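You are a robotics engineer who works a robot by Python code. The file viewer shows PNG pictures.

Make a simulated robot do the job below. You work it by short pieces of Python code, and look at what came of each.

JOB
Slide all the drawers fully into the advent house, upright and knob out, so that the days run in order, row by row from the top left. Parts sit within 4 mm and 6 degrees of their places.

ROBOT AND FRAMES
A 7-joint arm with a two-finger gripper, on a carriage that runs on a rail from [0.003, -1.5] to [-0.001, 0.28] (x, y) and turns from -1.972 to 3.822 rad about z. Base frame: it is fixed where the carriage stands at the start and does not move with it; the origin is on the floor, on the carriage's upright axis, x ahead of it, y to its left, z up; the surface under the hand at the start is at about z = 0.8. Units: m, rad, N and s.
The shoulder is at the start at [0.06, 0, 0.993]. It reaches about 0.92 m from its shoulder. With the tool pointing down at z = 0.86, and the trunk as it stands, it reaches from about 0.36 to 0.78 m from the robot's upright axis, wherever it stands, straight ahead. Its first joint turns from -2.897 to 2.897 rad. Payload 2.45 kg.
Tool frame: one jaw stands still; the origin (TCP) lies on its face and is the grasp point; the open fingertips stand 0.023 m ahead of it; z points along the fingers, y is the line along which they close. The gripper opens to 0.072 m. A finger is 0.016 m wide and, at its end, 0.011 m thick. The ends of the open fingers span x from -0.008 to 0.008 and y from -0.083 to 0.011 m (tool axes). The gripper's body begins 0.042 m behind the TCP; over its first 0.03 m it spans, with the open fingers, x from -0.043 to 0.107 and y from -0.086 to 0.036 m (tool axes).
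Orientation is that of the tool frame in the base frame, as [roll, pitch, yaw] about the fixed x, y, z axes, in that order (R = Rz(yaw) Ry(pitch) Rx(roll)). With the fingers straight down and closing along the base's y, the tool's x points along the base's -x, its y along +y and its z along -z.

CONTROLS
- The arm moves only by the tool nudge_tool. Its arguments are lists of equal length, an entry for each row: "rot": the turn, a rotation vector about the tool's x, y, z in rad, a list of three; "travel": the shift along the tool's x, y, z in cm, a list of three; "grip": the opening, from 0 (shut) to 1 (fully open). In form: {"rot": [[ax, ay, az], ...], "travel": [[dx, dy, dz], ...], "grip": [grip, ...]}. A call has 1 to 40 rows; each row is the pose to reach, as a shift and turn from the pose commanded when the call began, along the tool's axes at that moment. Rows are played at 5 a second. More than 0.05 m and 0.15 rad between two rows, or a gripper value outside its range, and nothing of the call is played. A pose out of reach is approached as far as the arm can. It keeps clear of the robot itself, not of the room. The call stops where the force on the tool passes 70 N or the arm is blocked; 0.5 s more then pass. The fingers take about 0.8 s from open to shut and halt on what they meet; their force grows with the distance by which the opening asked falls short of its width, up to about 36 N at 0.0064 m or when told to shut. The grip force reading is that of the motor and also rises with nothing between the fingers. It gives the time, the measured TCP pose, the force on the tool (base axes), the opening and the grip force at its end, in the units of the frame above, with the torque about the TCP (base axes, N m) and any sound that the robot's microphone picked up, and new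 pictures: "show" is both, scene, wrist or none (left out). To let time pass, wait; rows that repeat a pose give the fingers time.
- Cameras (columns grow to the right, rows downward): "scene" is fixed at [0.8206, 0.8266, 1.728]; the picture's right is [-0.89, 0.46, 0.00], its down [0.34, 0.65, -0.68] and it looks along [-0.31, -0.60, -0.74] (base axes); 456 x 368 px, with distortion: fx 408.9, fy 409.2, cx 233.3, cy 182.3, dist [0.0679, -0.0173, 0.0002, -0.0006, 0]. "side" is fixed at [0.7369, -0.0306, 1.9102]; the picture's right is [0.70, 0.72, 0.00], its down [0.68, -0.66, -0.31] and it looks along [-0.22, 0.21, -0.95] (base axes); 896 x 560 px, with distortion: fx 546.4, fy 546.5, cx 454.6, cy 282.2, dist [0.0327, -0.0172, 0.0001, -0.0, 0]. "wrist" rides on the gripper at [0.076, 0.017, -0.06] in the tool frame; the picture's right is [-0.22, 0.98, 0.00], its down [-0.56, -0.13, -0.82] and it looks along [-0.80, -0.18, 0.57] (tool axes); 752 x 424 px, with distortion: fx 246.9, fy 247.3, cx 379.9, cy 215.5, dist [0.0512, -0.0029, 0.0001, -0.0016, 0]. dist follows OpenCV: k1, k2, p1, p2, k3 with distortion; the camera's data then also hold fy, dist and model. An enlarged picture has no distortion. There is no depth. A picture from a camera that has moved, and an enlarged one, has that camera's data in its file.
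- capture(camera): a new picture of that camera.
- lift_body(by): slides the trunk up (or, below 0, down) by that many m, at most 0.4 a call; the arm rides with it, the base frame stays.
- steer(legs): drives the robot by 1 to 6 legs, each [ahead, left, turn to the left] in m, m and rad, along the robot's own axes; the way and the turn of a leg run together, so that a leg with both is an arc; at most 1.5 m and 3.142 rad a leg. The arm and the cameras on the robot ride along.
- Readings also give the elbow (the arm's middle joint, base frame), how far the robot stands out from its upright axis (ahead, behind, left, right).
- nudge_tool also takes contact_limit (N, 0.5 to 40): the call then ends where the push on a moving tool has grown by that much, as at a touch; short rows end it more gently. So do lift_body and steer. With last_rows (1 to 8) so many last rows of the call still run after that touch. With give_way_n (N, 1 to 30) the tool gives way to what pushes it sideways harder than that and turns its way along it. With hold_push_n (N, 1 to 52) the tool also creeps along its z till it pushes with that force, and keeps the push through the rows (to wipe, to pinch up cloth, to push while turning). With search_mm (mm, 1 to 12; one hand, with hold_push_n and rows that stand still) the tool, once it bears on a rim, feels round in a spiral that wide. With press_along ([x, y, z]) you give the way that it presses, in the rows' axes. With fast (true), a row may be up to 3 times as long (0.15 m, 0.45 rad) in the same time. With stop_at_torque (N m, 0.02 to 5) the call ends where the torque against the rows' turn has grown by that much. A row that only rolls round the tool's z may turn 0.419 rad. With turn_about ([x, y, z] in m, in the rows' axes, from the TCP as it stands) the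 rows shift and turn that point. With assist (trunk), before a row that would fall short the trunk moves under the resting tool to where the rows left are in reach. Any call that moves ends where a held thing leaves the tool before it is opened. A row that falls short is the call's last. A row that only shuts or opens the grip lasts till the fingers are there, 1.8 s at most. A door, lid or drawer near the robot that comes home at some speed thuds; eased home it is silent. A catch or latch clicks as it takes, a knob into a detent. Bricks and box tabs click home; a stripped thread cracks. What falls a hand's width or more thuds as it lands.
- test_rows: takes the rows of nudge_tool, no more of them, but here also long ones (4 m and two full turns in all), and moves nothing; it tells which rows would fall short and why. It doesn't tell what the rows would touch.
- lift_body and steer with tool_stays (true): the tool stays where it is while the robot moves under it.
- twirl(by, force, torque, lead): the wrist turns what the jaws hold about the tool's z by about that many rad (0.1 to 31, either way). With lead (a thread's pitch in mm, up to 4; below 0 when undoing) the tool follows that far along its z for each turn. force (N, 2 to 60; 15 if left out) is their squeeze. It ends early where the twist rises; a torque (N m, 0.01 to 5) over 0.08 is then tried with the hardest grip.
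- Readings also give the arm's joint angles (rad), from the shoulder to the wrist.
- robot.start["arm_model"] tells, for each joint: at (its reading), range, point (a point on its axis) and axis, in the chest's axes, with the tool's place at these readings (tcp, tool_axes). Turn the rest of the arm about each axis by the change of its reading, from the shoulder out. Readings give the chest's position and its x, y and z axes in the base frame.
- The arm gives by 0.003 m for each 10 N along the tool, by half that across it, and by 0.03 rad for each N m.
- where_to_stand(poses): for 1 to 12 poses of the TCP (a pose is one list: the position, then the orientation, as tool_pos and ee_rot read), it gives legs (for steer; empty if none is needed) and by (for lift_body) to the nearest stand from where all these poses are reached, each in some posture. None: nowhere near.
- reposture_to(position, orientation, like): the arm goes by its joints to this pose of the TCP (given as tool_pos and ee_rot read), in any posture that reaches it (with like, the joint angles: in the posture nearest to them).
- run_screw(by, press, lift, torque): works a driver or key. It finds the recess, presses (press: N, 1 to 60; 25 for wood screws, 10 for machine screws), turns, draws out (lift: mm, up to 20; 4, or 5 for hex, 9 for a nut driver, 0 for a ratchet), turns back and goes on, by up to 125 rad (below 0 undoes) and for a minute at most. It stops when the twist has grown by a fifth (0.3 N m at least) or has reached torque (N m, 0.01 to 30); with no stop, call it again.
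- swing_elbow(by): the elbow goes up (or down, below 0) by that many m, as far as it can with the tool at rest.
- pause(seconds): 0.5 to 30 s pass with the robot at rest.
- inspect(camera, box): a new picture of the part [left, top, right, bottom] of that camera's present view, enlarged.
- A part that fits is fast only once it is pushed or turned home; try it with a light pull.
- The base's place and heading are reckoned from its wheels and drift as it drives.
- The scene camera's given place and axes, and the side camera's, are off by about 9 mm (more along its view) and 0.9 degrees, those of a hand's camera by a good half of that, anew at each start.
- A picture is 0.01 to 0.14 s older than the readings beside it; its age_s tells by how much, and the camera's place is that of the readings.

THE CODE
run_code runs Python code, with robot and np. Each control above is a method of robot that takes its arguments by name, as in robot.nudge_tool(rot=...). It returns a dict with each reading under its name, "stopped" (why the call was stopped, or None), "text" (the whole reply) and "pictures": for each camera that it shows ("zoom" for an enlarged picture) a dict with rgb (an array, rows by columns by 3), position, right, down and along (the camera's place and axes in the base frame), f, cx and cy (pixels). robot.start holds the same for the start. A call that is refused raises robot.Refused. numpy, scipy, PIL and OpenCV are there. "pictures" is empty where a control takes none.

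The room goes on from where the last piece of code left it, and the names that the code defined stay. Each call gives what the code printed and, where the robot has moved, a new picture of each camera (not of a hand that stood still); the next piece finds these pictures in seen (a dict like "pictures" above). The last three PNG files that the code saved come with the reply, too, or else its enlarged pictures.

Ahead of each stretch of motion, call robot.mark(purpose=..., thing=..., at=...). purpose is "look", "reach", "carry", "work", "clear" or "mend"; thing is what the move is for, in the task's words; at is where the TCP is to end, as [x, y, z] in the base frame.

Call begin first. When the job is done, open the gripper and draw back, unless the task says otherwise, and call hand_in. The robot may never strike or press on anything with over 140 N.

Request:
begin()

```text
The code runs in /workdir/runs/start0.
time_s: 0.0
tool_pos: [0.4243, -0.1893, 1.1568]
ee_rot: [-3.141, 0.0, 3.141]
wrist_force: [0.4, -0.2, 0.0]
moment: [0.0, -0.02, 0.0]
width: 0.072
gripper_force: 0.1
joint angles: [0.585, 0.126, 0.12, 1.724, -0.466, 1.538, -0.911]
elbow: [0.1361, -0.045, 1.3903]
trunk travel left (down, up): [-0.476, 0.114]
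robot x, y, heading: [-0.0029, 0.0005, 0.001]
stands out: [0.489, 0.228, 0.49, 1.71]
chest position: [-0.0, -0.0001, 0.993]
chest axes: [[1.0, 0.0, 0.0], [0.0, 1.0, 0.0], [0.0, 0.0, 1.0]]
at 0 s; pictures: scene, wrist, side
```

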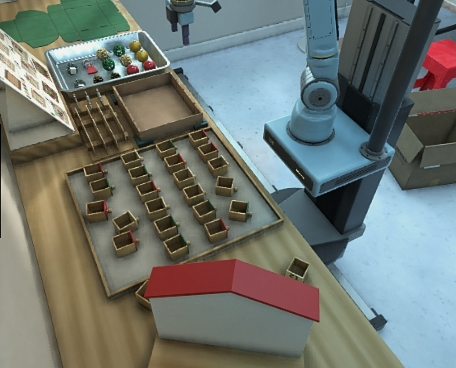

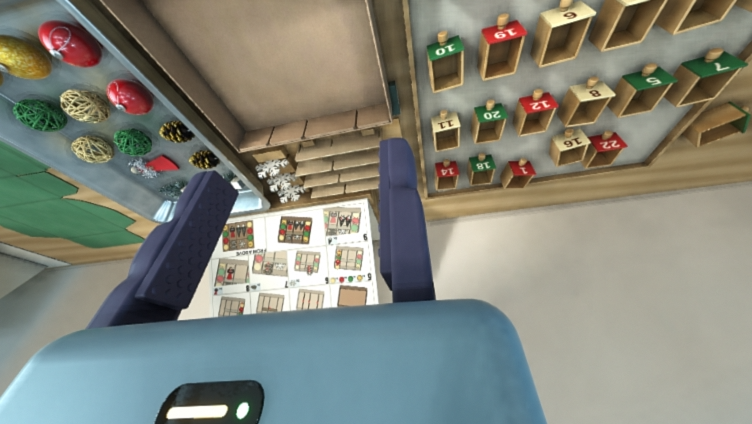

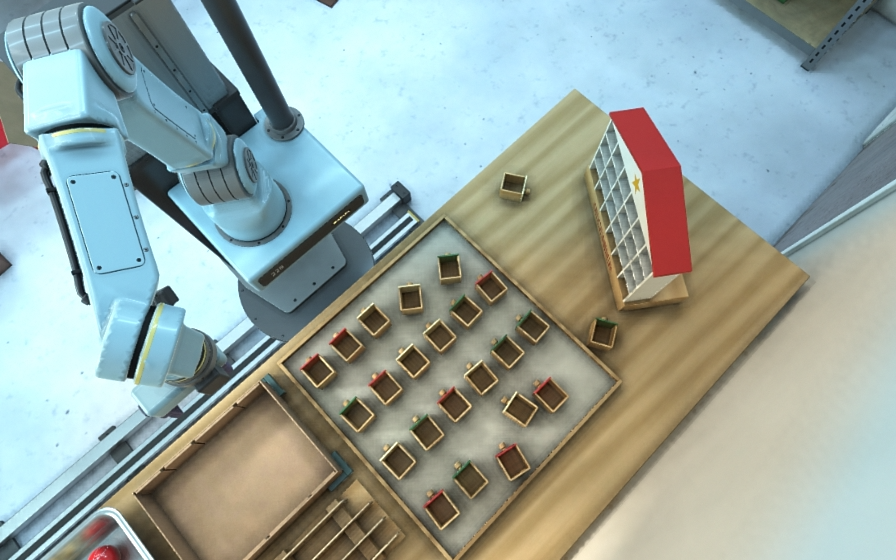

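```python
from PIL import Image
import cv2, json
print(robot.start.keys())
print(robot.start['text'] if 'text' in robot.start else '')
print(robot.start['arm_model'])
for k,p in robot.start['pictures'].items():
    print(k,{a:(b if a!='rgb' else b.shape) for a,b in p.items()})
r=robot.inspect(camera='side',box=[560,90,720,330])
print({a:(b if a!='rgb' else b.shape) for a,b in r['pictures']['zoom'].items()})
r=robot.inspect(camera='side',box=[280,220,630,560])
print({a:(b if a!='rgb' else b.shape) for a,b in r['pictures']['zoom'].items()})
```

```text
dict_keys(['stopped', 'text', 'time_s', 'tool_pos', 'ee_rot', 'wrist_force', 'moment', 'width', 'gripper_force', 'joint angles', 'elbow', 'trunk travel left (down, up)', 'robot x, y, heading', 'stands out', 'chest position', 'chest axes', 'pictures', 'arm_model'])
time_s: 0.0
tool_pos: [0.4243, -0.1893, 1.1568]
ee_rot: [-3.141, 0.0, 3.141]
wrist_force: [0.4, -0.2, 0.0]
moment: [0.0, -0.02, 0.0]
width: 0.072
gripper_force: 0.1
joint angles: [0.585, 0.126, 0.12, 1.724, -0.466, 1.538, -0.911]
elbow: [0.1361, -0.045, 1.3903]
trunk travel left (down, up): [-0.476, 0.114]
robot x, y, heading: [-0.0029, 0.0005, 0.001]
stands out: [0.489, 0.228, 0.49, 1.71]
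chest position: [-0.0, -0.0001, 0.993]
chest axes: [[1.0, 0.0, 0.0], [0.0, 1.0, 0.0], [0.0, 0.0, 1.0]]
{'at': [0.58486, 0.12531, 0.12095, 1.72473, -0.466, 1.53764, -0.91089], 'range': [[-2.86234, 2.86234], [-1.46608, 2.05949], [-2.56563, 2.56563], [0.03491, 2.56563], [-2.86234, 2.86234], [-2.86234, 2.86234], [-3.00197, 3.00197]], 'point': [[0.06, 0.0, -0.1684], [0.06, 0.0, 0.0], [0.0727, -0.0084, 0.1208], [0.1363, -0.0449, 0.398], [0.2348, -0.0945, 0.4063], [0.4246, -0.1887, 0.3457], [0.4246, -0.1887, 0.2757]], 'axis': [[0.0, 0.0, -1.0], [0.5521, 0.8338, 0.0], [0.1042, -0.069, 0.9922], [0.4483, 0.8938, 0.0151], [0.8613, -0.4274, -0.2748], [0.6846, 0.5306, -0.4998], [0.0004, 0.0002, -1.0]], 'slides': [False, False, False, False, False, False, False], 'tcp': [0.4247, -0.1886, 0.1641], 'tool_axes': [[-1.0, 0.0005, -0.0004], [0.0005, 1.0, 0.0002], [0.0004, 0.0002, -1.0]]}
scene {'position': array([0.8206, 0.8266, 1.728 ]), 'right': array([-0.8867,  0.4624,  0.    ]), 'down': array([ 0.3401,  0.652 , -0.6776]), 'along': array([-0.3134, -0.6008, -0.7354]), 'f': 408.9, 'cx': 233.3, 'cy': 182.3, 'fy': 409.2, 'dist': array([ 0.0679, -0.0173,  0.0002, -0.0006,  0.    ]), 'model': 'radial', 'age_s': 0.126, 'rgb': (368, 456, 3)}
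wrist {'position': array([ 0.3474, -0.1714,  1.2162]), 'right': array([2.180e-01, 9.759e-01, 4.000e-04]), 'down': array([ 0.56  , -0.1253,  0.819 ]), 'along': array([ 0.7993, -0.1784, -0.5738]), 'f': 246.9, 'cx': 379.9, 'cy': 215.5, 'fy': 247.3, 'dist': array([ 0.0512, -0.0029,  0.0001, -0.0016,  0.    ]), 'model': 'radial', 'age_s': 0.11, 'rgb': (424, 752, 3)}
side {'position': array([ 0.7369, -0.0306,  1.9102]), 'right': array([0.6958, 0.7183, 0.    ]), 'down': array([ 0.6832, -0.6618, -0.3086]), 'along': array([-0.2216,  0.2147, -0.9512]), 'f': 546.4, 'cx': 454.6, 'cy': 282.2, 'fy': 546.5, 'dist': array([ 0.0327, -0.0172,  0.0001, -0.    ,  0.    ]), 'model': 'radial', 'age_s': 0.132, 'rgb': (560, 896, 3)}
{'position': array([ 0.7369, -0.0306,  1.9102]), 'right': array([0.6958, 0.7183, 0.    ]), 'down': array([ 0.6832, -0.6618, -0.3086]), 'along': array([-0.2216,  0.2147, -0.9512]), 'f': 1287.8, 'cx': 13.7, 'cy': 450.5, 'age_s': 0.132, 'rgb': (563, 896, 3)}
{'position': array([ 0.7369, -0.0306,  1.9102]), 'right': array([0.6958, 0.7183, 0.    ]), 'down': array([ 0.6832, -0.6618, -0.3086]), 'along': array([-0.2216,  0.2147, -0.9512]), 'f': 910.9, 'cx': 447.3, 'cy': 103.5, 'age_s': 0.132, 'rgb': (563, 896, 3)}
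at 0 s; pictures: 002_zoom.png, 003_zoom.png
```

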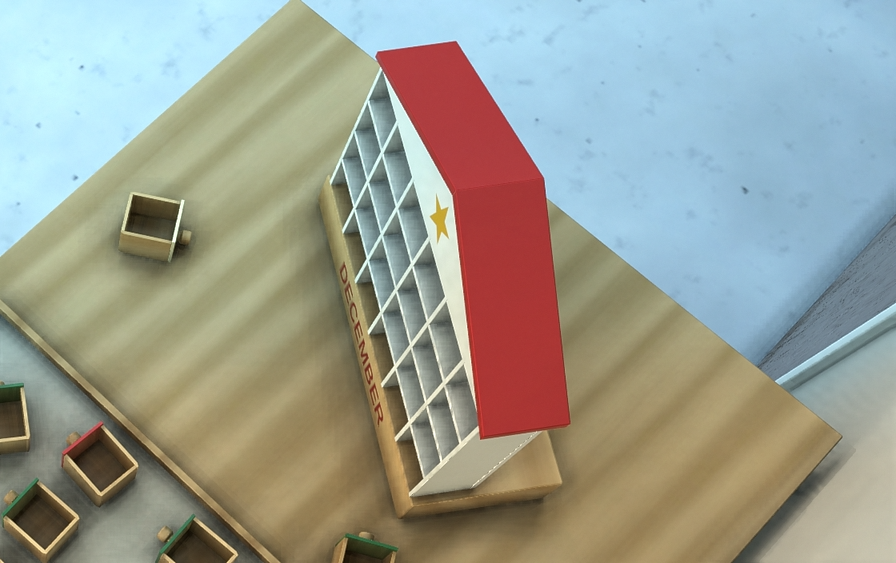

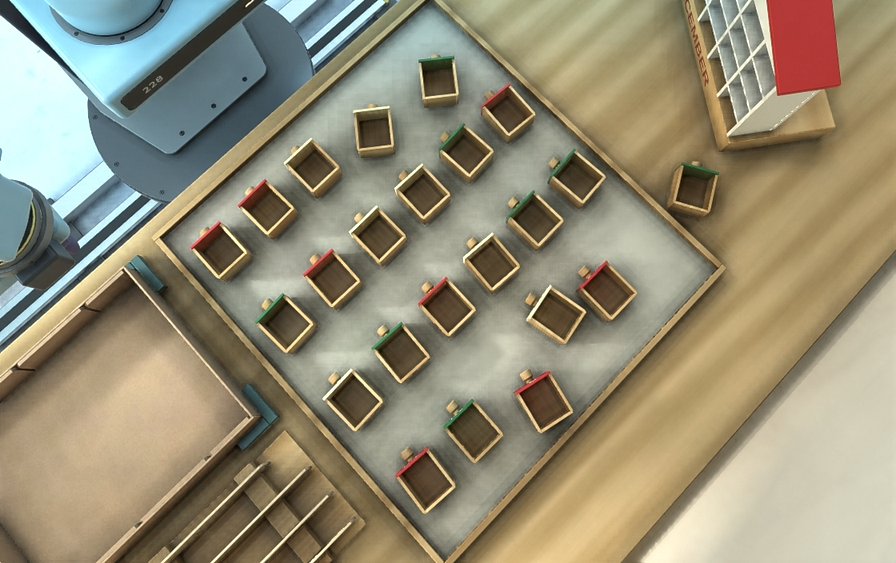

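```python
import os
print(os.getcwd(), os.listdir('.'))
Z={}
def insp(cam,box,name=None):
    r=robot.inspect(camera=cam,box=box)
    p=r['pictures']['zoom']
    if name: Z[name]=p
    return p
p=insp('wrist',[400,0,752,200],'w0')
p=insp('scene',[60,120,300,270],'s0')
p=insp('scene',[120,230,340,368],'s1')
```

```text
/workdir/runs/start0 ['now.json', '.link', '.new', '.mark', '.shown', 'printed.txt', 'pics']
at 0 s; pictures: 004_zoom.png, 005_zoom.png, 006_zoom.png
```

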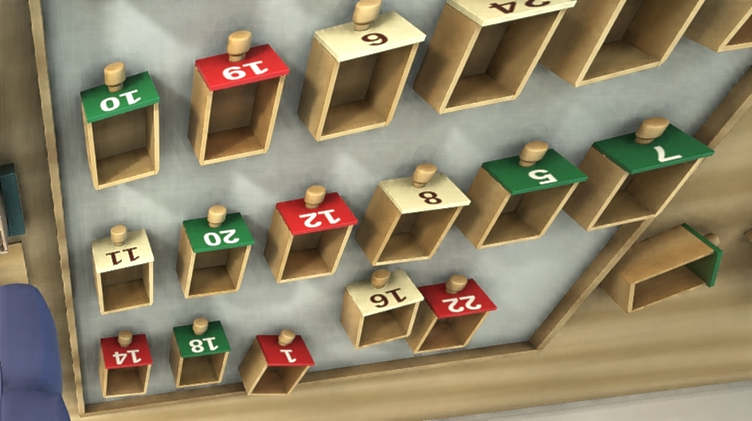

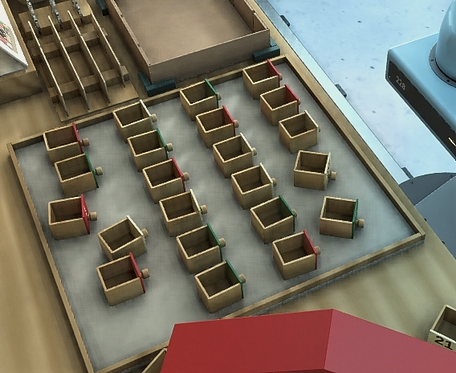

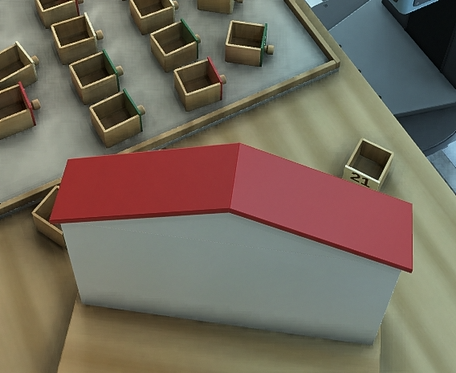

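```python
p=insp('scene',[145,0,235,70],'g0')
p=insp('side',[90,290,260,430],'g1')
p=insp('scene',[95,195,171,257],'d0')
```

```text
at 0 s; pictures: 007_zoom.png, 008_zoom.png, 009_zoom.png
```

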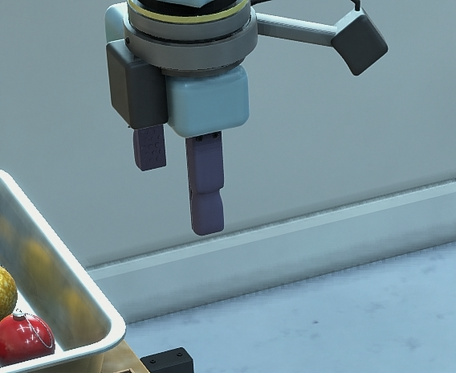

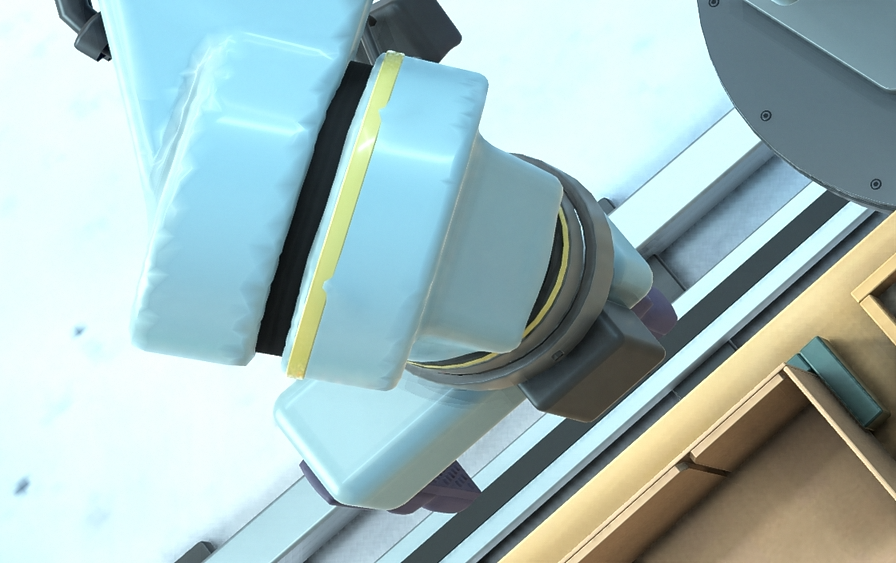

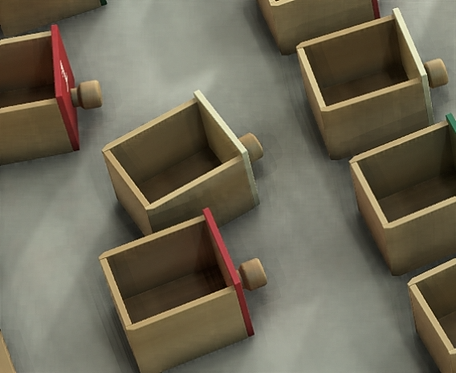

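```python
from scipy.spatial.transform import Rotation as Rot
from scipy.optimize import least_squares
def camR(p): return np.array([p['right'],p['down'],p['along']],float)
def mosaic(cam,box,scale=6):
    P=robot.start['pictures'][cam]
    H,W=P['rgb'].shape[:2]
    tw,th=W/scale,H/scale
    F=P['f']*scale
    l,t,r,b=box
    cx=(P['cx']-l)*scale; cy=(P['cy']-t)*scale
    w=int((r-l)*scale);h=int((b-t)*scale)
    acc=np.zeros((h,w,3));wt=np.zeros((h,w))
    nx=int(np.ceil((r-l-tw)/(tw*0.85)))+1; ny=int(np.ceil((b-t-th)/(th*0.85)))+1
    for x in np.linspace(l,max(l,r-tw),max(nx,1)):
        for y in np.linspace(t,max(t,b-th),max(ny,1)):
            x0=min(max(x,0),W-tw);y0=min(max(y,0),H-th)
            rr=robot.inspect(camera=cam,box=[float(x0),float(y0),float(x0+tw),float(y0+th)])
            p=rr['pictures']['zoom']
            s=F/p['f']
            M=np.array([[s,0,cx-s*p['cx']],[0,s,cy-s*p['cy']]])
            im=cv2.warpAffine(p['rgb'].astype(np.float32),M,(w,h),flags=cv2.INTER_LINEAR)
            hh,ww=p['rgb'].shape[:2]
            m=np.minimum.outer(np.minimum(np.arange(hh),np.arange(hh)[::-1]),np.minimum(np.arange(ww),np.arange(ww)[::-1])).astype(np.float32)
            m=np.clip(m-2,0,30)**2
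            m=cv2.warpAffine(m,M,(w,h))
            acc+=im*m[...,None];wt+=m
    img=(acc/np.maximum(wt,1e-6)[...,None]).clip(0,255).astype(np.uint8)
    return dict(rgb=img,f=F,cx=cx,cy=cy,position=np.array(p['position']),right=np.array(p['right']),down=np.array(p['down']),along=np.array(p['along']),cam=cam)
MS=mosaic('side',[270,80,730,560])
MC=mosaic('scene',[55,110,335,368])
Image.fromarray(MS['rgb']).save('ms.png');Image.fromarray(MC['rgb']).save('mc.png')
print(MS['rgb'].shape,MC['rgb'].shape)
```

```text
(2880, 2760, 3) (1548, 1680, 3)
at 0 s; pictures: mc.png
```

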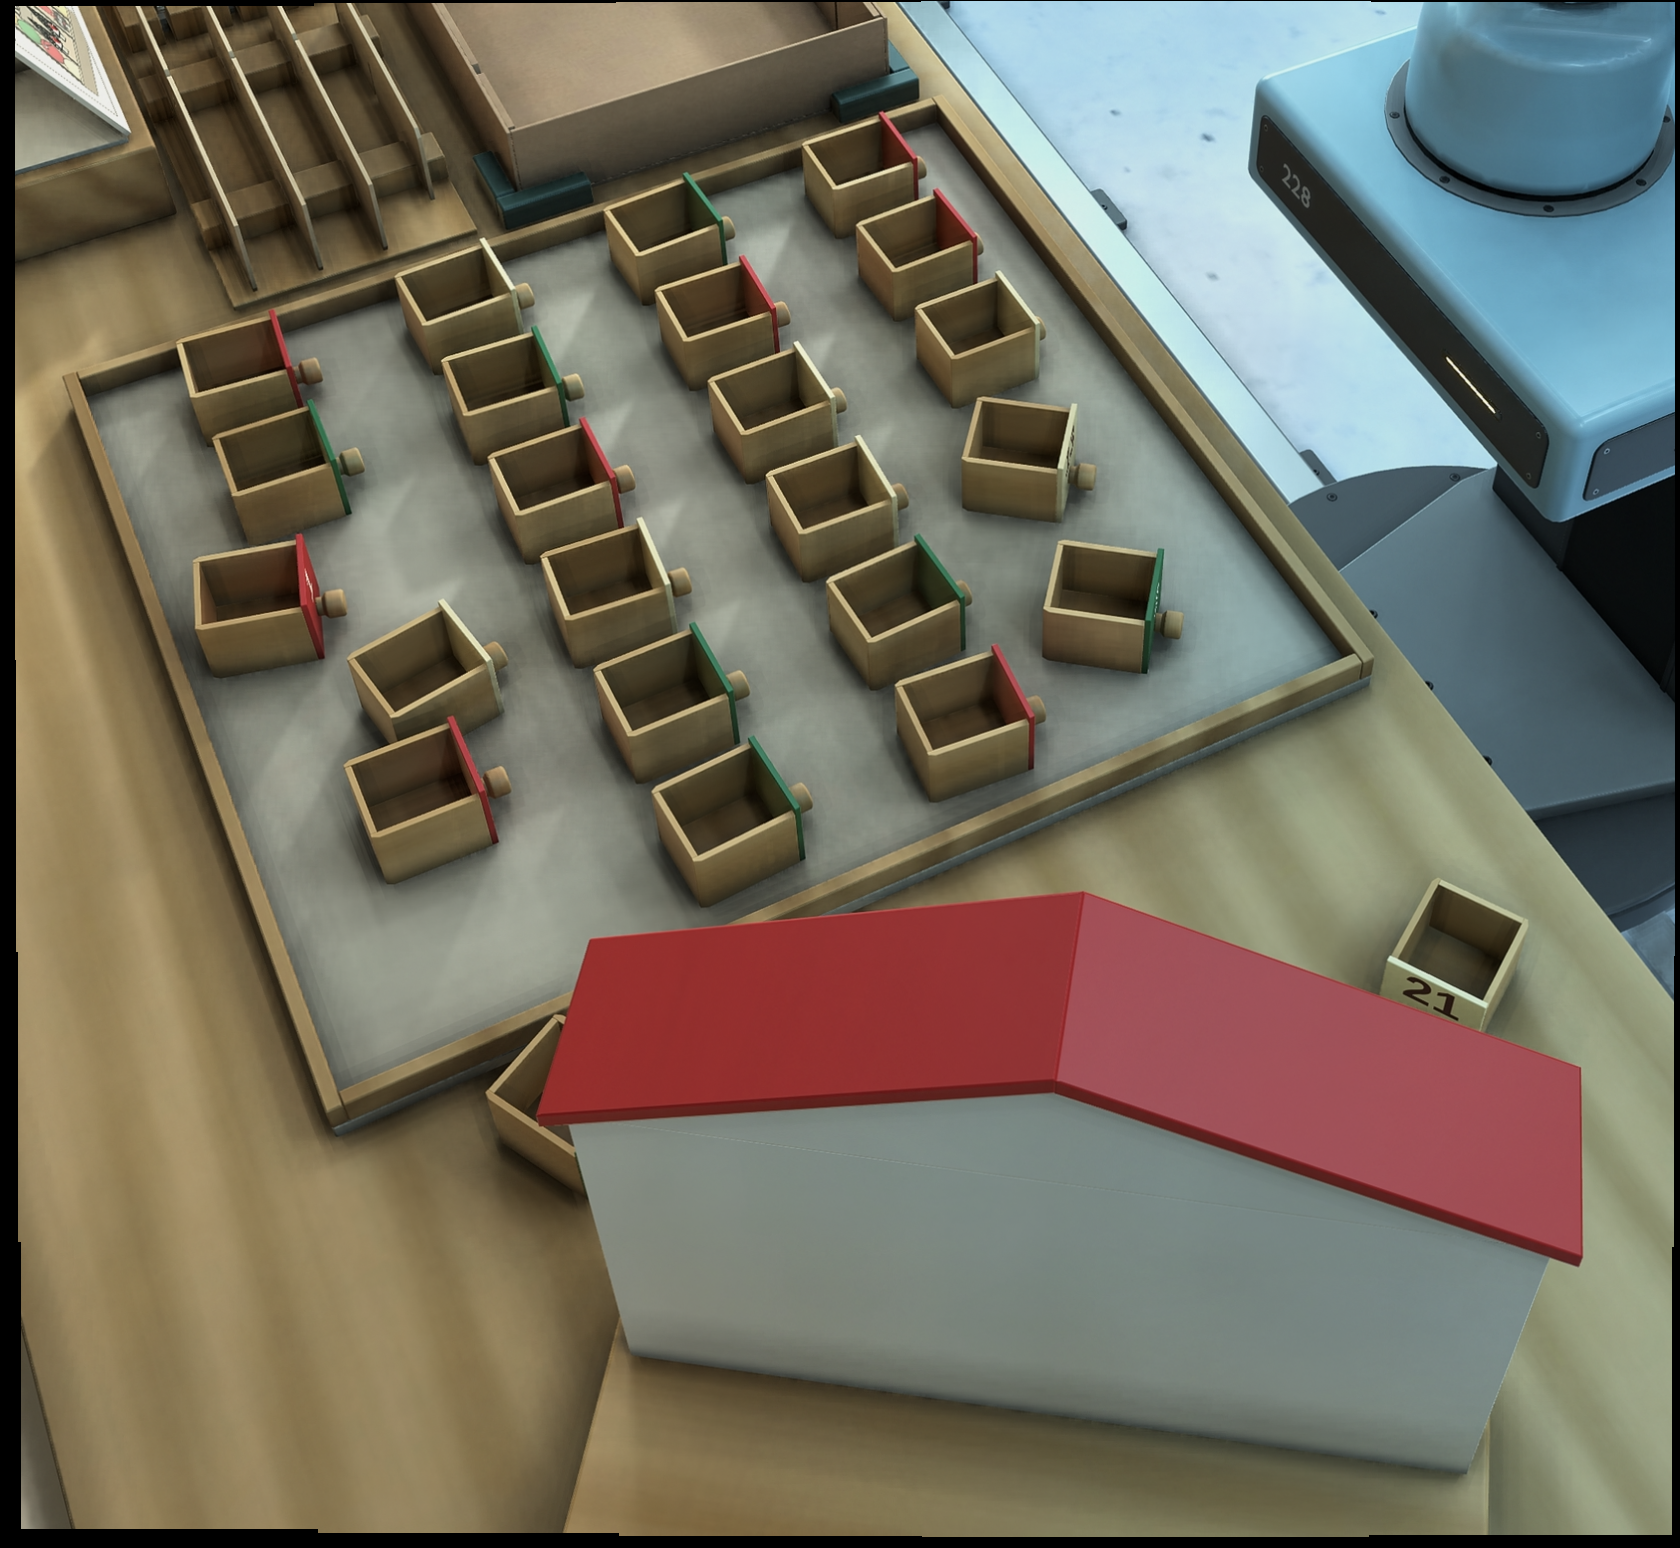

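```python
Image.fromarray(MS['rgb'][1250-450:2850-200,0:1500]).save('ms_a.png')
Image.fromarray(MS['rgb'][100:1750,1300:2700]).save('ms_b.png')
MW=mosaic('wrist',[400,0,752,215],scale=5)
Image.fromarray(MW['rgb']).save('mw.png')
print({k:v for k,v in MW.items() if k!='rgb'})
```

```text
{'f': 1234.5, 'cx': -100.50000000000011, 'cy': 1077.5, 'position': array([ 0.3474, -0.1714,  1.2162]), 'right': array([2.180e-01, 9.759e-01, 4.000e-04]), 'down': array([ 0.56  , -0.1253,  0.819 ]), 'along': array([ 0.7993, -0.1784, -0.5738]), 'cam': 'wrist'}
at 0 s; pictures: ms_a.png, ms_b.png, mw.png
```

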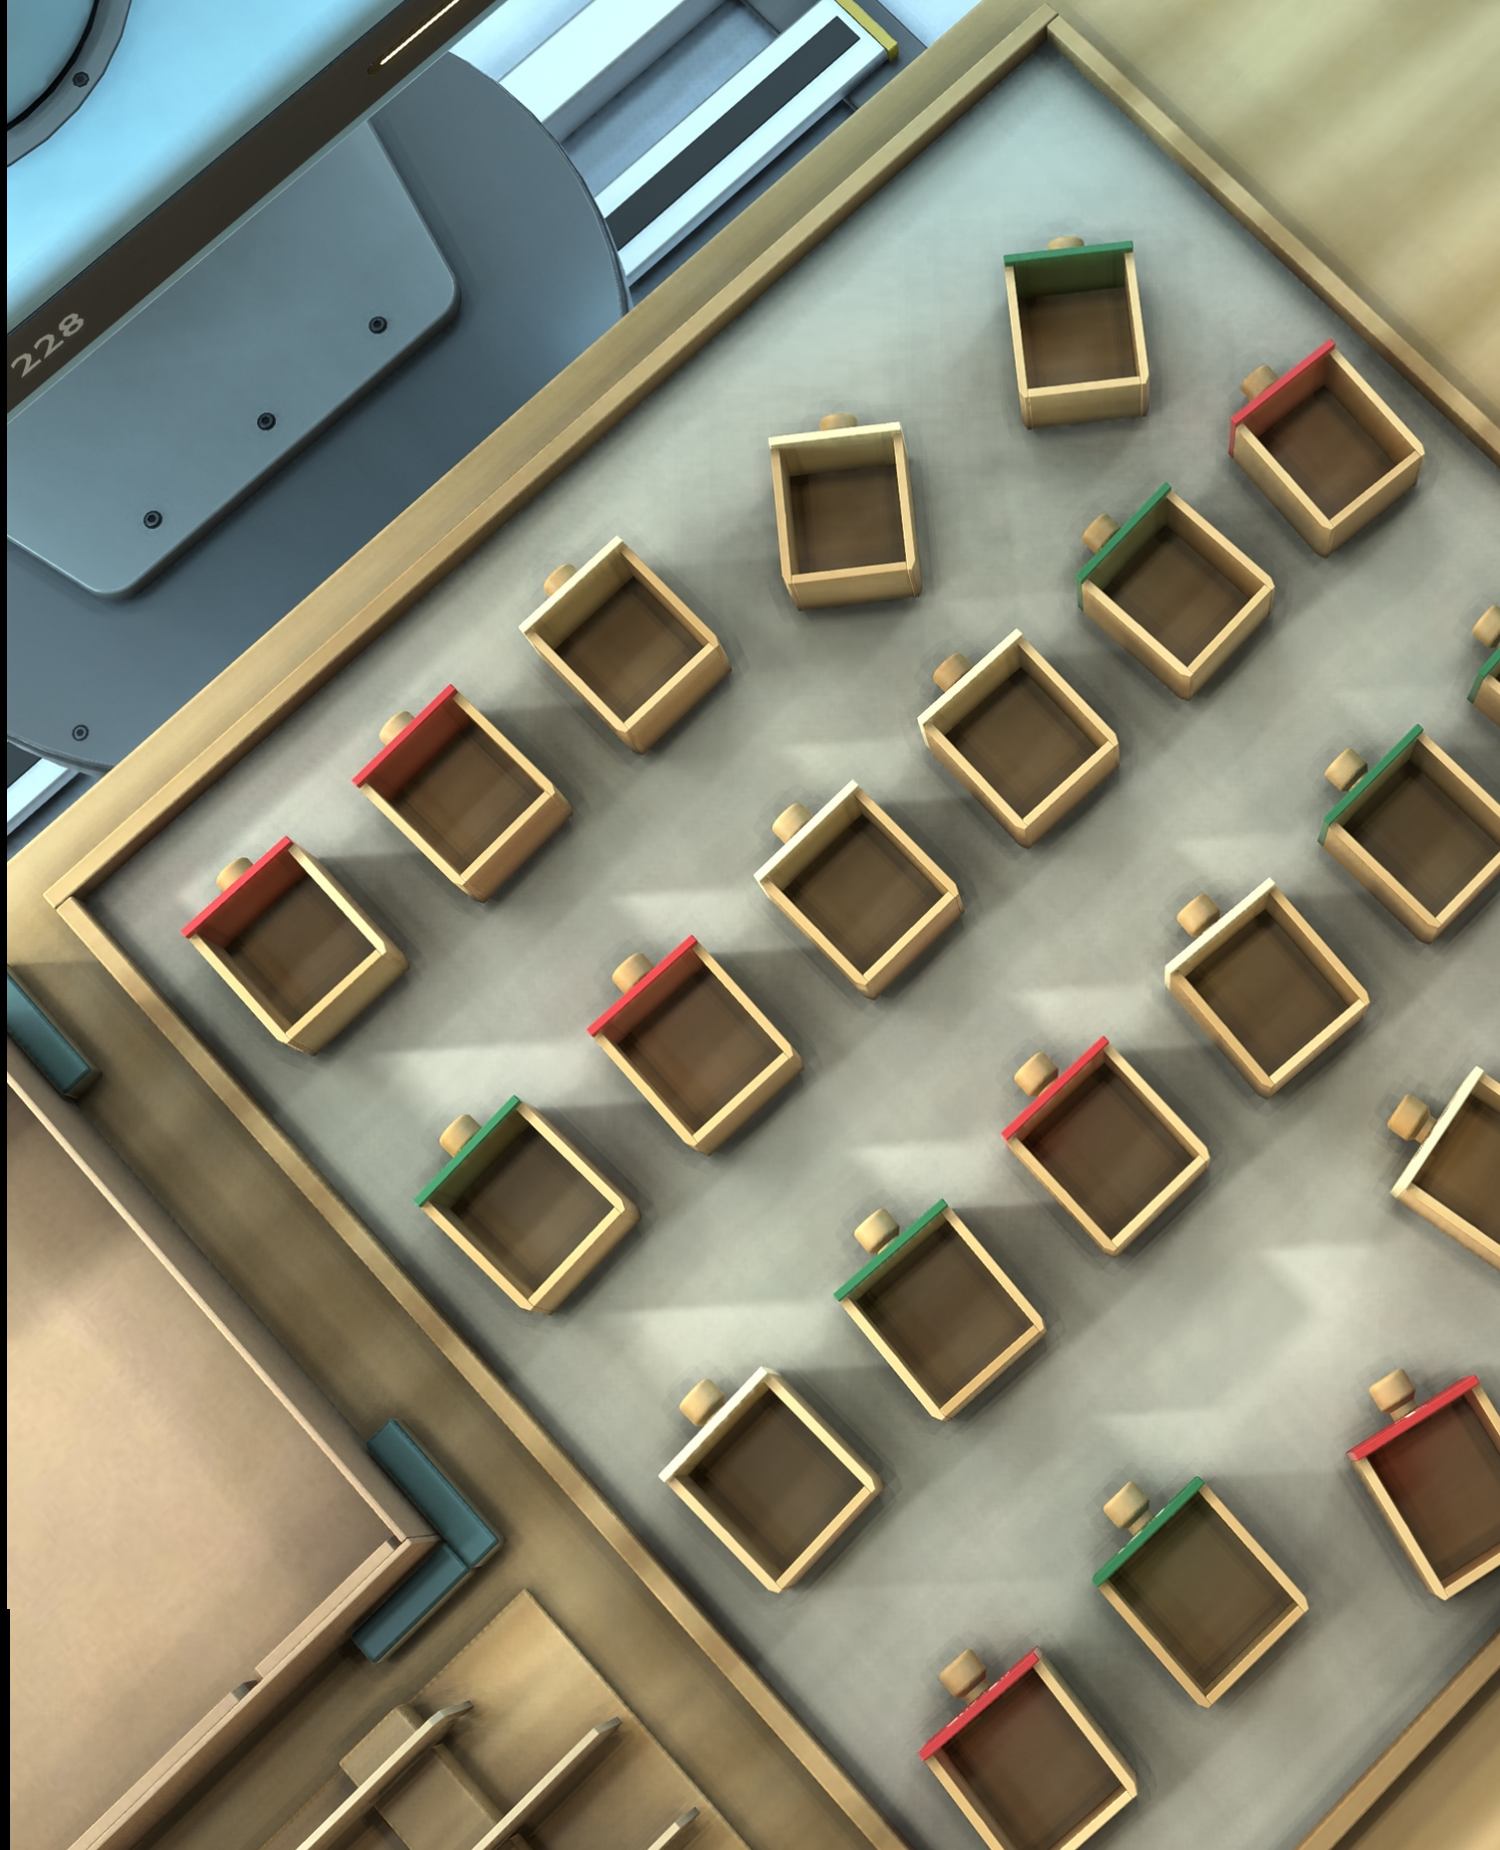

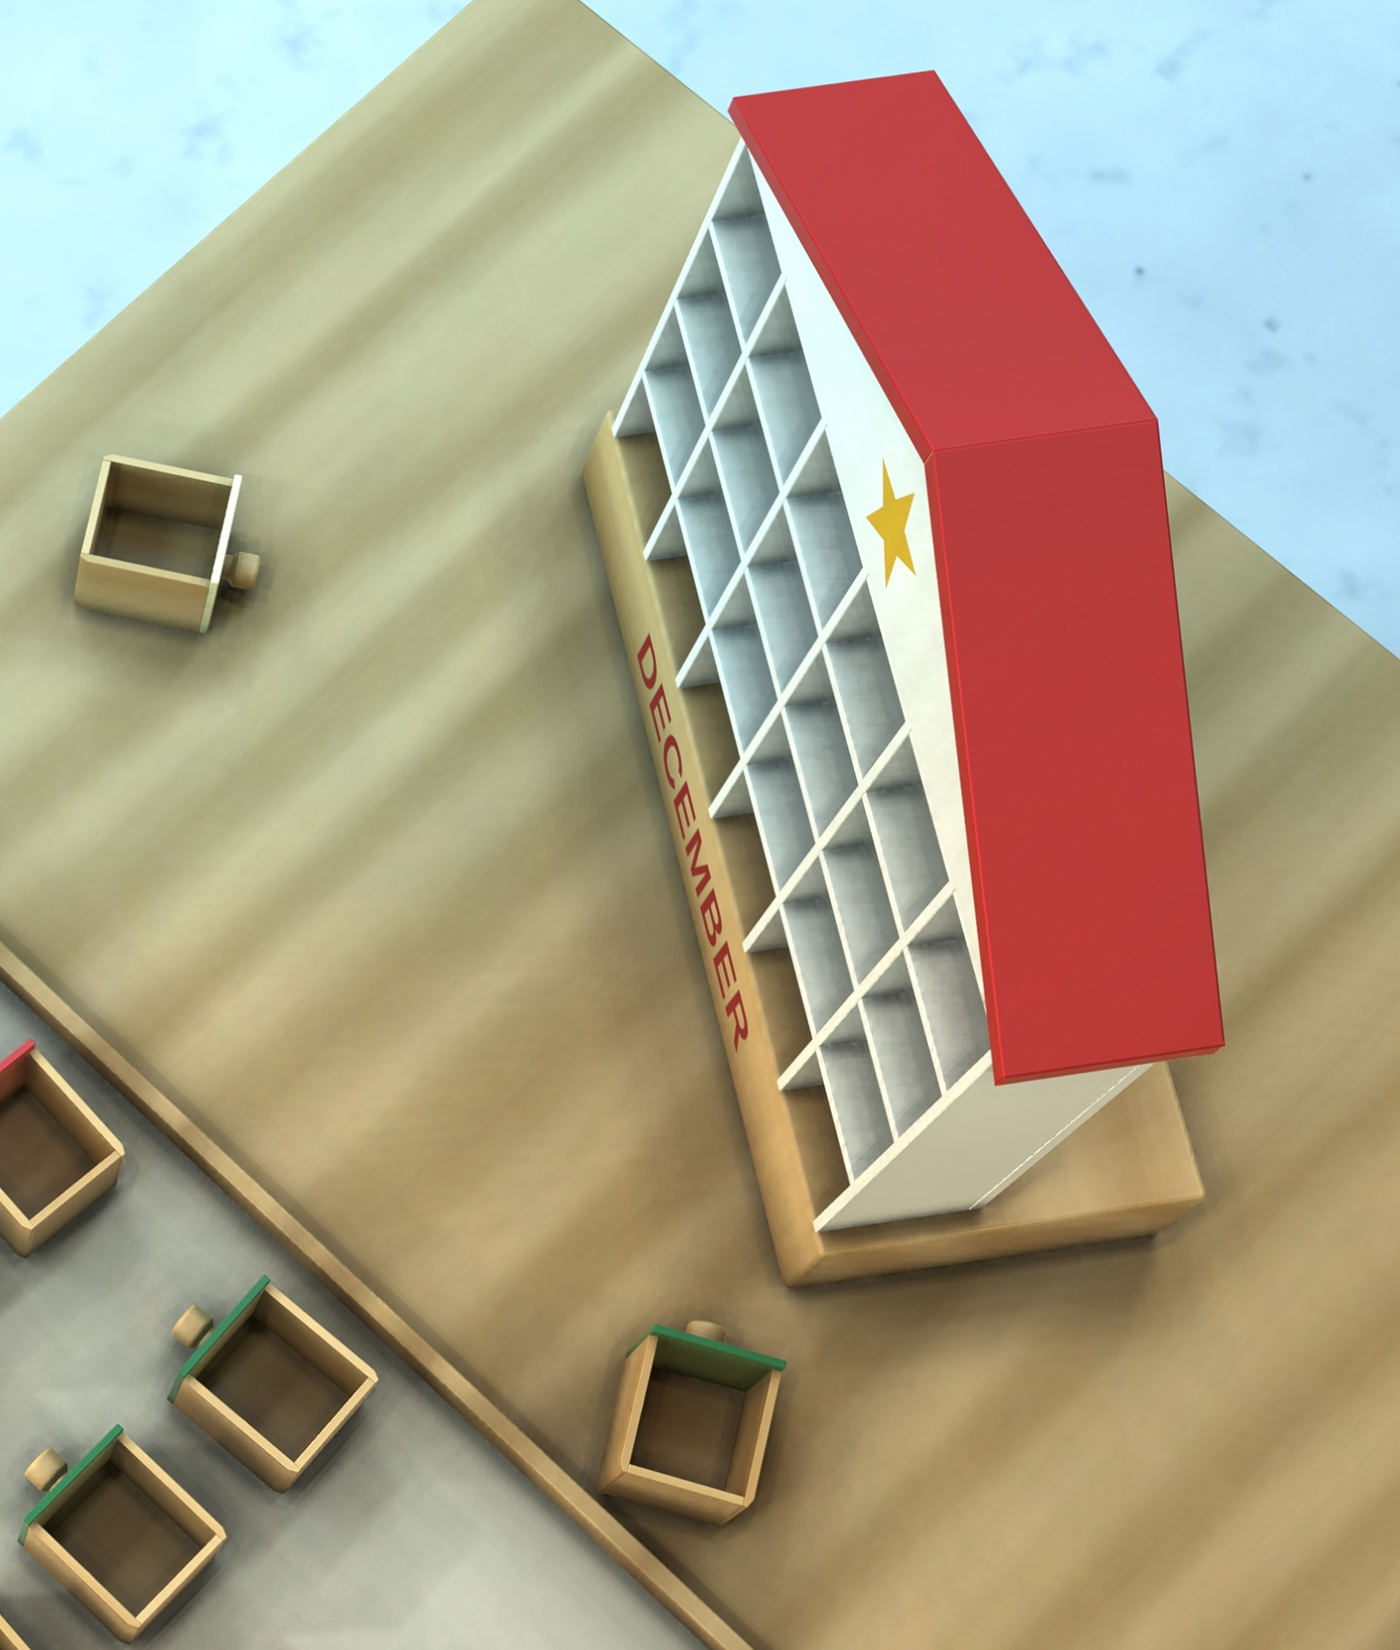

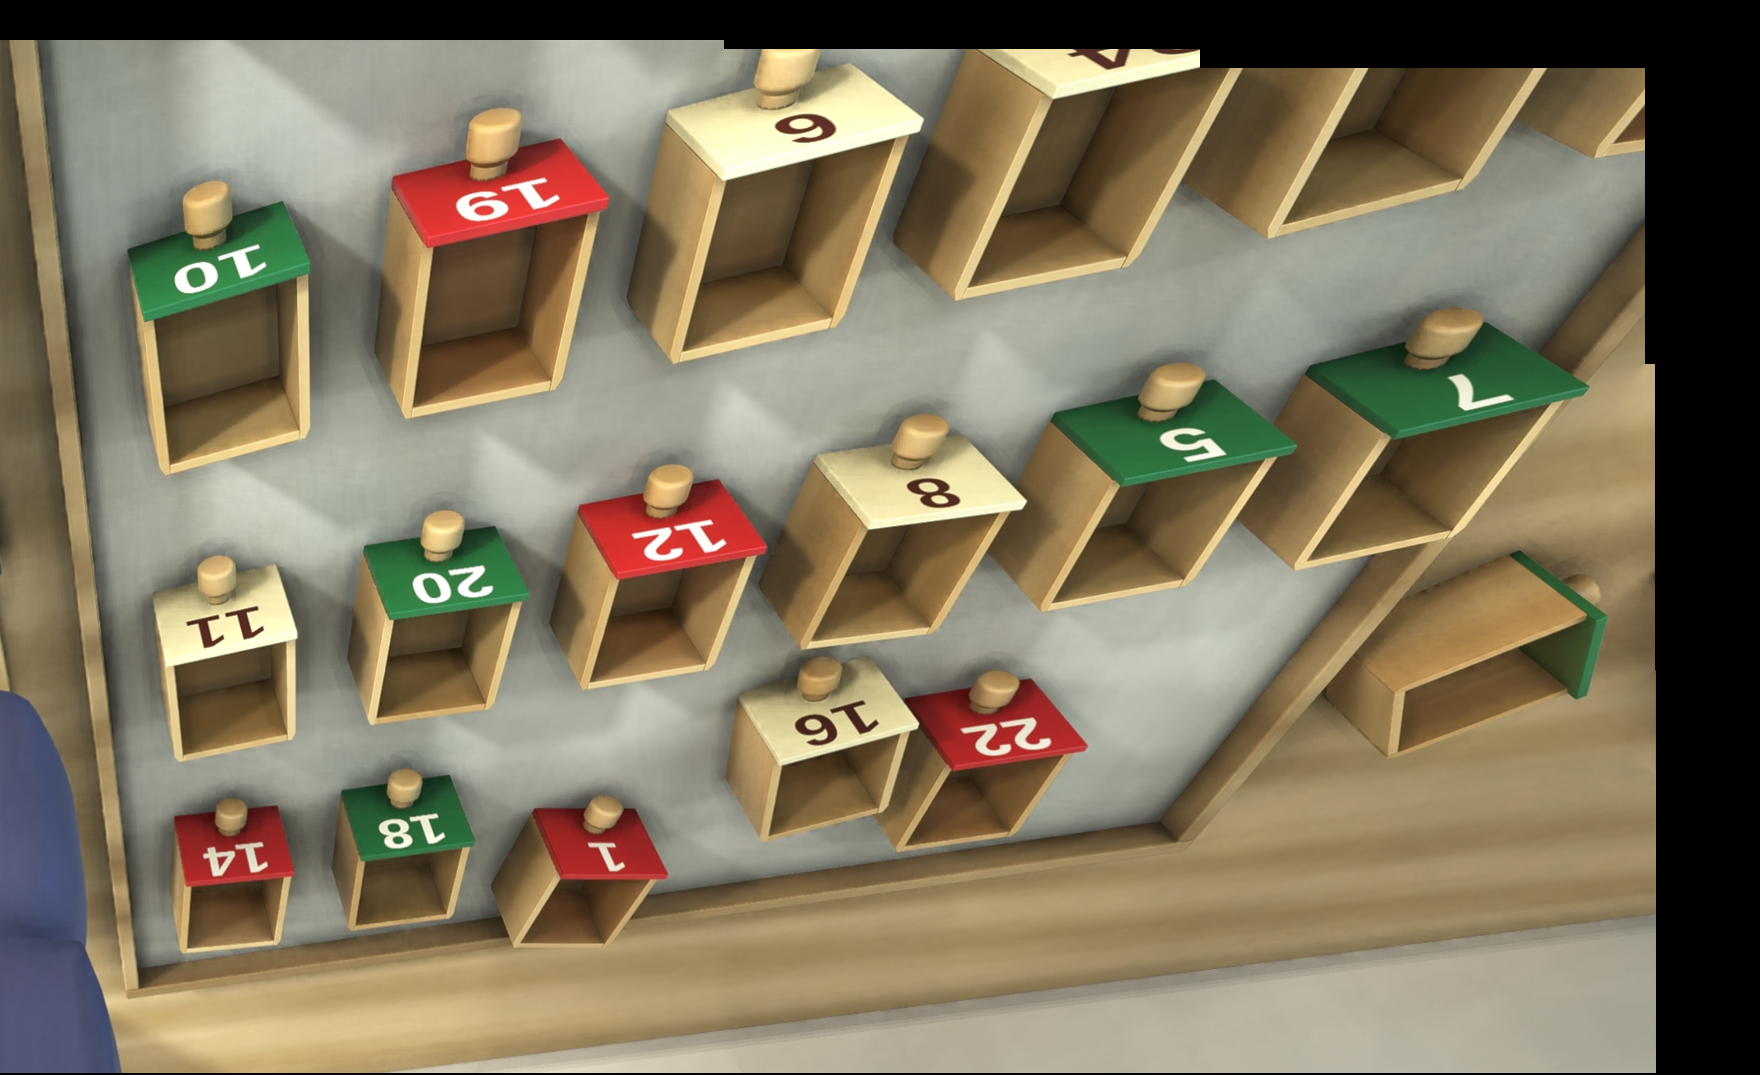

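```python
sd={'A1':[(186,933),(289,840)],'A2':[(356,782),(453,688)],'A3':[(523,629),(620,540)],'A4':[(770,441),(901,427)],'A5':[(1005,260),(1132,246)],
'B1':[(418,1201),(517,1099)],'B2':[(591,1032),(694,939)],'B3':[(757,877),(855,783)],'B4':[(921,720),(1019,632)],'B5':[(1079,578),(1168,485)],'B6':[(1233,420),(1332,343)],
'C1':[(662,1477),(765,1369)],'C2':[(838,1296),(944,1202)],'C3':[(1005,1136),(1106,1040)],'C4':[(1168,971),(1272,881)],'C5':[(1325,820),(1419,728)],'C6':[(1476,678),(1566,577)],
'D1':[(923,1756),(1038,1652)],'D2':[(1096,1583),(1202,1480)],'D3':[(1351,1455),(1477,1380)],'D4':[(1395,1191),(1480,1070)],
'E1':[(1952,628),(2086,664)],'E2':[(1538,-224),(1515,-117)]}
sd={k:[(a,b+800) for a,b in v] for k,v in sd.items()}
sc={'A1':[(882,114),(916,160)],'A2':[(936,190),(977,238)],'A3':[(998,273),(1038,320)],'A4':[(1074,404),(1063,466)],'A5':[(1161,549),(1150,617)],
'B1':[(686,174),(721,221)],'B2':[(742,257),(775,307)],'B3':[(797,344),(833,396)],'B4':[(858,437),(894,494)],'B5':[(918,536),(964,596)],'B6':[(995,646),(1032,716)],
'C1':[(483,240),(515,288)],'C2':[(534,328),(561,383)],'C3':[(583,420),(615,478)],'C4':[(640,520),(668,585)],'C5':[(694,624),(731,691)],'C6':[(751,739),(799,809)],
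'D1':[(273,312),(292,369)],'D2':[(311,402),(336,461)],'D3':[(299,535),(308,600)],'D4':[(442,602),(490,659)],'D5':[(451,717),(483,789)],'E2':[(1484,1006),(1390,958)]}
wr={'B1':[(145,315),(310,268)],'B2':[(428,241),(607,202)],'B3':[(722,173),(921,125)],'C1':[(168,661),(297,634)],'C2':[(389,614),(528,596)],'C3':[(617,573),(766,548)],'C4':[(870,522),(1025,504)],'C5':[(1122,480),(1295,448)],'C6':[(1393,433),(1587,389)],
'D1':[(185,883),(293,874)],'D2':[(361,857),(474,844)],'D3':[(563,875),(666,876)],'D4':[(777,760),(917,724)],'D5':[(953,766),(1086,746)],'E1':[(1600,615),(1581,696)]}
def orth(R):
    u,s,vt=np.linalg.svd(R);return u@vt
def campose(p,c=None):
    R=orth(camR(p)); t=np.array(p['position'],float)
    if c is not None:
        t=t+R.T@c[:3]; R=Rot.from_rotvec(c[3:]).as_matrix()@R
    return R,t
def proj(p,X,c=None):
    R,t=campose(p,c); Y=(np.asarray(X,float)-t)@R.T
    return np.stack([p['f']*Y[...,0]/Y[...,2]+p['cx'],p['f']*Y[...,1]/Y[...,2]+p['cy']],-1)
def ray(p,uv,c=None):
    R,t=campose(p,c); d=np.array([(uv[0]-p['cx'])/p['f'],(uv[1]-p['cy'])/p['f'],1.])@R
    return t,d/np.linalg.norm(d)
def atz(p,uv,z,c=None):
    t,d=ray(p,uv,c); return t+d*(z-t[2])/d[2]
def tri(rays):
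    A=np.zeros((3,3));b=np.zeros(3)
    for t,d in rays:
        M=np.eye(3)-np.outer(d,d);A+=M;b+=M@t
    return np.linalg.solve(A,b)
names=sorted(set(sd)|set(sc))
x0=[]
for n in names:
    if n in sd: a,b=[atz(MS,u,0.84) for u in sd[n]]
    else: a,b=[atz(MC,u,0.84) for u in sc[n]]
    m=(a+b)/2; v=b-a
    x0+= [m[0],m[1],np.arctan2(v[1],v[0])-np.pi/2]
x0=np.array([0]*18+[0.84,0.045,0.0]+x0,float)
def res(x):
    cs=x[:18].reshape(3,6); z,W,dz=x[18:21]; P=x[21:].reshape(-1,3); r=[]
    for n,q in zip(names,P):
        v=np.array([-np.sin(q[2]),np.cos(q[2]),0]); m=np.array([q[0],q[1],z+(dz if n[0]=='E' else 0)])
        X=np.array([m-v*W/2,m+v*W/2])
        for D,M,c,s in ((sd,MS,cs[0],1.5),(sc,MC,cs[1],1.5),(wr,MW,cs[2],2)):
            if n in D: r+=list(((proj(M,X,c)-np.array(D[n]))/s).ravel())
    r+=list(cs[0]/np.array([.004,.004,.008,.009,.009,.009]))+list(cs[1]/np.array([.004,.004,.008,.009,.009,.009]))+list(cs[2]/np.array([.003,.003,.004,.005,.005,.005]))
    return np.array(r)
s=least_squares(res,x0,x_scale=0.01,loss='soft_l1')
np.set_printoptions(precision=4,suppress=True,linewidth=150)
print(s.x[:18].reshape(3,6),s.x[18:21],np.sqrt(np.mean(s.fun**2)))
for n,q in zip(names,s.x[21:].reshape(-1,3)): print(n,q[:2],round(np.degrees(q[2]),1))
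cS,cC,cW=s.x[:18].reshape(3,6); D0={n:q for n,q in zip(names,s.x[21:].reshape(-1,3))}
# house
hs={'ridgeF':((933,452),(1083,892)),'ridgeB':((1157,419),(1055,1080)),'LF':((733,98),(1580,1068)),'LB':((934,71),(1582,1255)),'RF':((1003,1076),(590,940)),'RB':((1224,1045),(539,1114)),'baseRB':((972,1209),(632,1353))}
for k,(a,b) in hs.items():
    X=tri([ray(MS,(a[0]+1300,a[1]+100),cS),ray(MC,b,cC)]); print(k,X,proj(MC,X,cC)-b)
```

```text
[[-0.0013 -0.0002  0.0131  0.0045  0.0138 -0.0049]
 [ 0.0022 -0.0004 -0.0094 -0.0004 -0.0208  0.007 ]
 [-0.0003  0.0011  0.0027 -0.0019  0.0012 -0.0027]] [ 0.8512  0.0436 -0.0085] 0.806062170652617
A1 [ 0.4013 -0.118 ] 0.0
A2 [ 0.401  -0.0472] 2.7
A3 [0.4011 0.0251] 0.9
A4 [0.4237 0.1227] -37.2
A5 [0.4317 0.2234] -37.3
B1 [ 0.5162 -0.1191] 2.7
B2 [ 0.5159 -0.0456] -0.9
B3 [0.5157 0.0253] 0.7
B4 [0.5157 0.0981] -1.2
B5 [0.5155 0.1683] 3.3
B6 [0.5155 0.2429] -5.0
C1 [ 0.6307 -0.1184] 2.1
C2 [ 0.6307 -0.0444] -2.9
C3 [0.6306 0.0264] -0.6
C4 [0.6306 0.0995] -3.9
C5 [0.6301 0.1691] 0.3
C6 [0.6303 0.2395] 4.7
D1 [ 0.7456 -0.1151] -3.8
D2 [ 0.7457 -0.0449] -1.5
D3 [0.7785 0.0363] -13.7
D4 [0.7234 0.1038] 10.3
D5 [0.7448 0.1695] 0.0
E1 [0.7478 0.3531] -60.5
E2 [0.4278 0.4545] -147.7
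ridgeF [0.62   0.4896 1.1009] [-1.4574  0.6253]
ridgeB [0.6562 0.5403 1.101 ] [-1.1192  0.4724]
LF [0.4901 0.5825 1.035 ] [-0.6935  0.3312]
LB [0.5267 0.6329 1.0356] [-1.6761  0.7805]
RF [0.7493 0.3968 1.0359] [ 0.4579 -0.1567]
RB [0.7854 0.4472 1.0359] [-1.4716  0.5044]
baseRB [0.7763 0.4476 0.845 ] [ 2.3328 -0.8854]
at 0 s; pictures: none, as the robot has not moved
```

```python
def Tdraw(q,z=0):
    c,s_=np.cos(q[2]),np.sin(q[2]); return np.array([[c,-s_,0],[s_,c,0],[0,0,1]]),np.array([q[0],q[1],z])
def crop(M,c,X,half=130,mag=3):
    u=proj(M,X,c); x0,y0=int(u[0]-half),int(u[1]-half)
    A=np.array([[mag,0,-x0*mag+(mag-1)/2],[0,mag,-y0*mag+(mag-1)/2]],float)
    im=cv2.warpAffine(M['rgb'],A,(2*half*mag,2*half*mag),flags=cv2.INTER_CUBIC)
    P=dict(M);P['rgb']=im;P['f']=M['f']*mag;P['cx']=M['cx']*mag+A[0,2];P['cy']=M['cy']*mag+A[1,2]
    return P
def ctr(n,z=0.835):
    R,t=Tdraw(D0[n],z);return t+R@np.array([0.018,0,0])
c1=crop(MS,cS,ctr('D2'),140,3); c2=crop(MC,cC,ctr('A5'),105,4)
c3=crop(MW,cW,ctr('B2'),210,2); c4=crop(MS,cS,ctr('E2',0.827),140,3)
Image.fromarray(np.vstack([np.hstack([c1['rgb'],c2['rgb']]),np.hstack([c3['rgb'],c4['rgb']])])).save('a.png')
def tool(r):
    return Rot.from_euler('xyz',r['ee_rot']).as_matrix(),np.array(r['tool_pos'],float)
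Rt,pt=tool(robot.start)
g=dict(Z['g0']); g=crop(g,cC,pt+Rt@np.array([0.03,0,-0.04]),200,3)
im=g['rgb'].copy()
for x in np.arange(-0.06,0.121,0.02):
    a,b=proj(g,[pt+Rt@np.array([x,0.017,-0.12]),pt+Rt@np.array([x,0.017,0.02])],cC); cv2.line(im,tuple(a.astype(int)),tuple(b.astype(int)),(255,0,0),1); cv2.putText(im,'%d'%round(x*1000),tuple(b.astype(int)),0,0.6,(255,0,0),1)
for z in np.arange(-0.12,0.021,0.02):
    a,b=proj(g,[pt+Rt@np.array([-0.06,0.017,z]),pt+Rt@np.array([0.12,0.017,z])],cC); cv2.line(im,tuple(a.astype(int)),tuple(b.astype(int)),(255,0,0),1); cv2.putText(im,'%d'%round(z*1000),tuple(b.astype(int)),0,0.6,(255,0,0),1)
for X in [(0,0,0),(0.008,0.011,0.023),(-0.008,0.011,0.023),(0.076,0.017,-0.06),(0.008,-0.072,0.023),(-0.008,-0.072,0.023)]:
    a=proj(g,pt+Rt@np.array(X),cC); cv2.circle(im,tuple(a.astype(int)),4,(255,255,0),-1)
Image.fromarray(im).save('b.png')
```

```text
at 0 s; pictures: a.png, b.png
```

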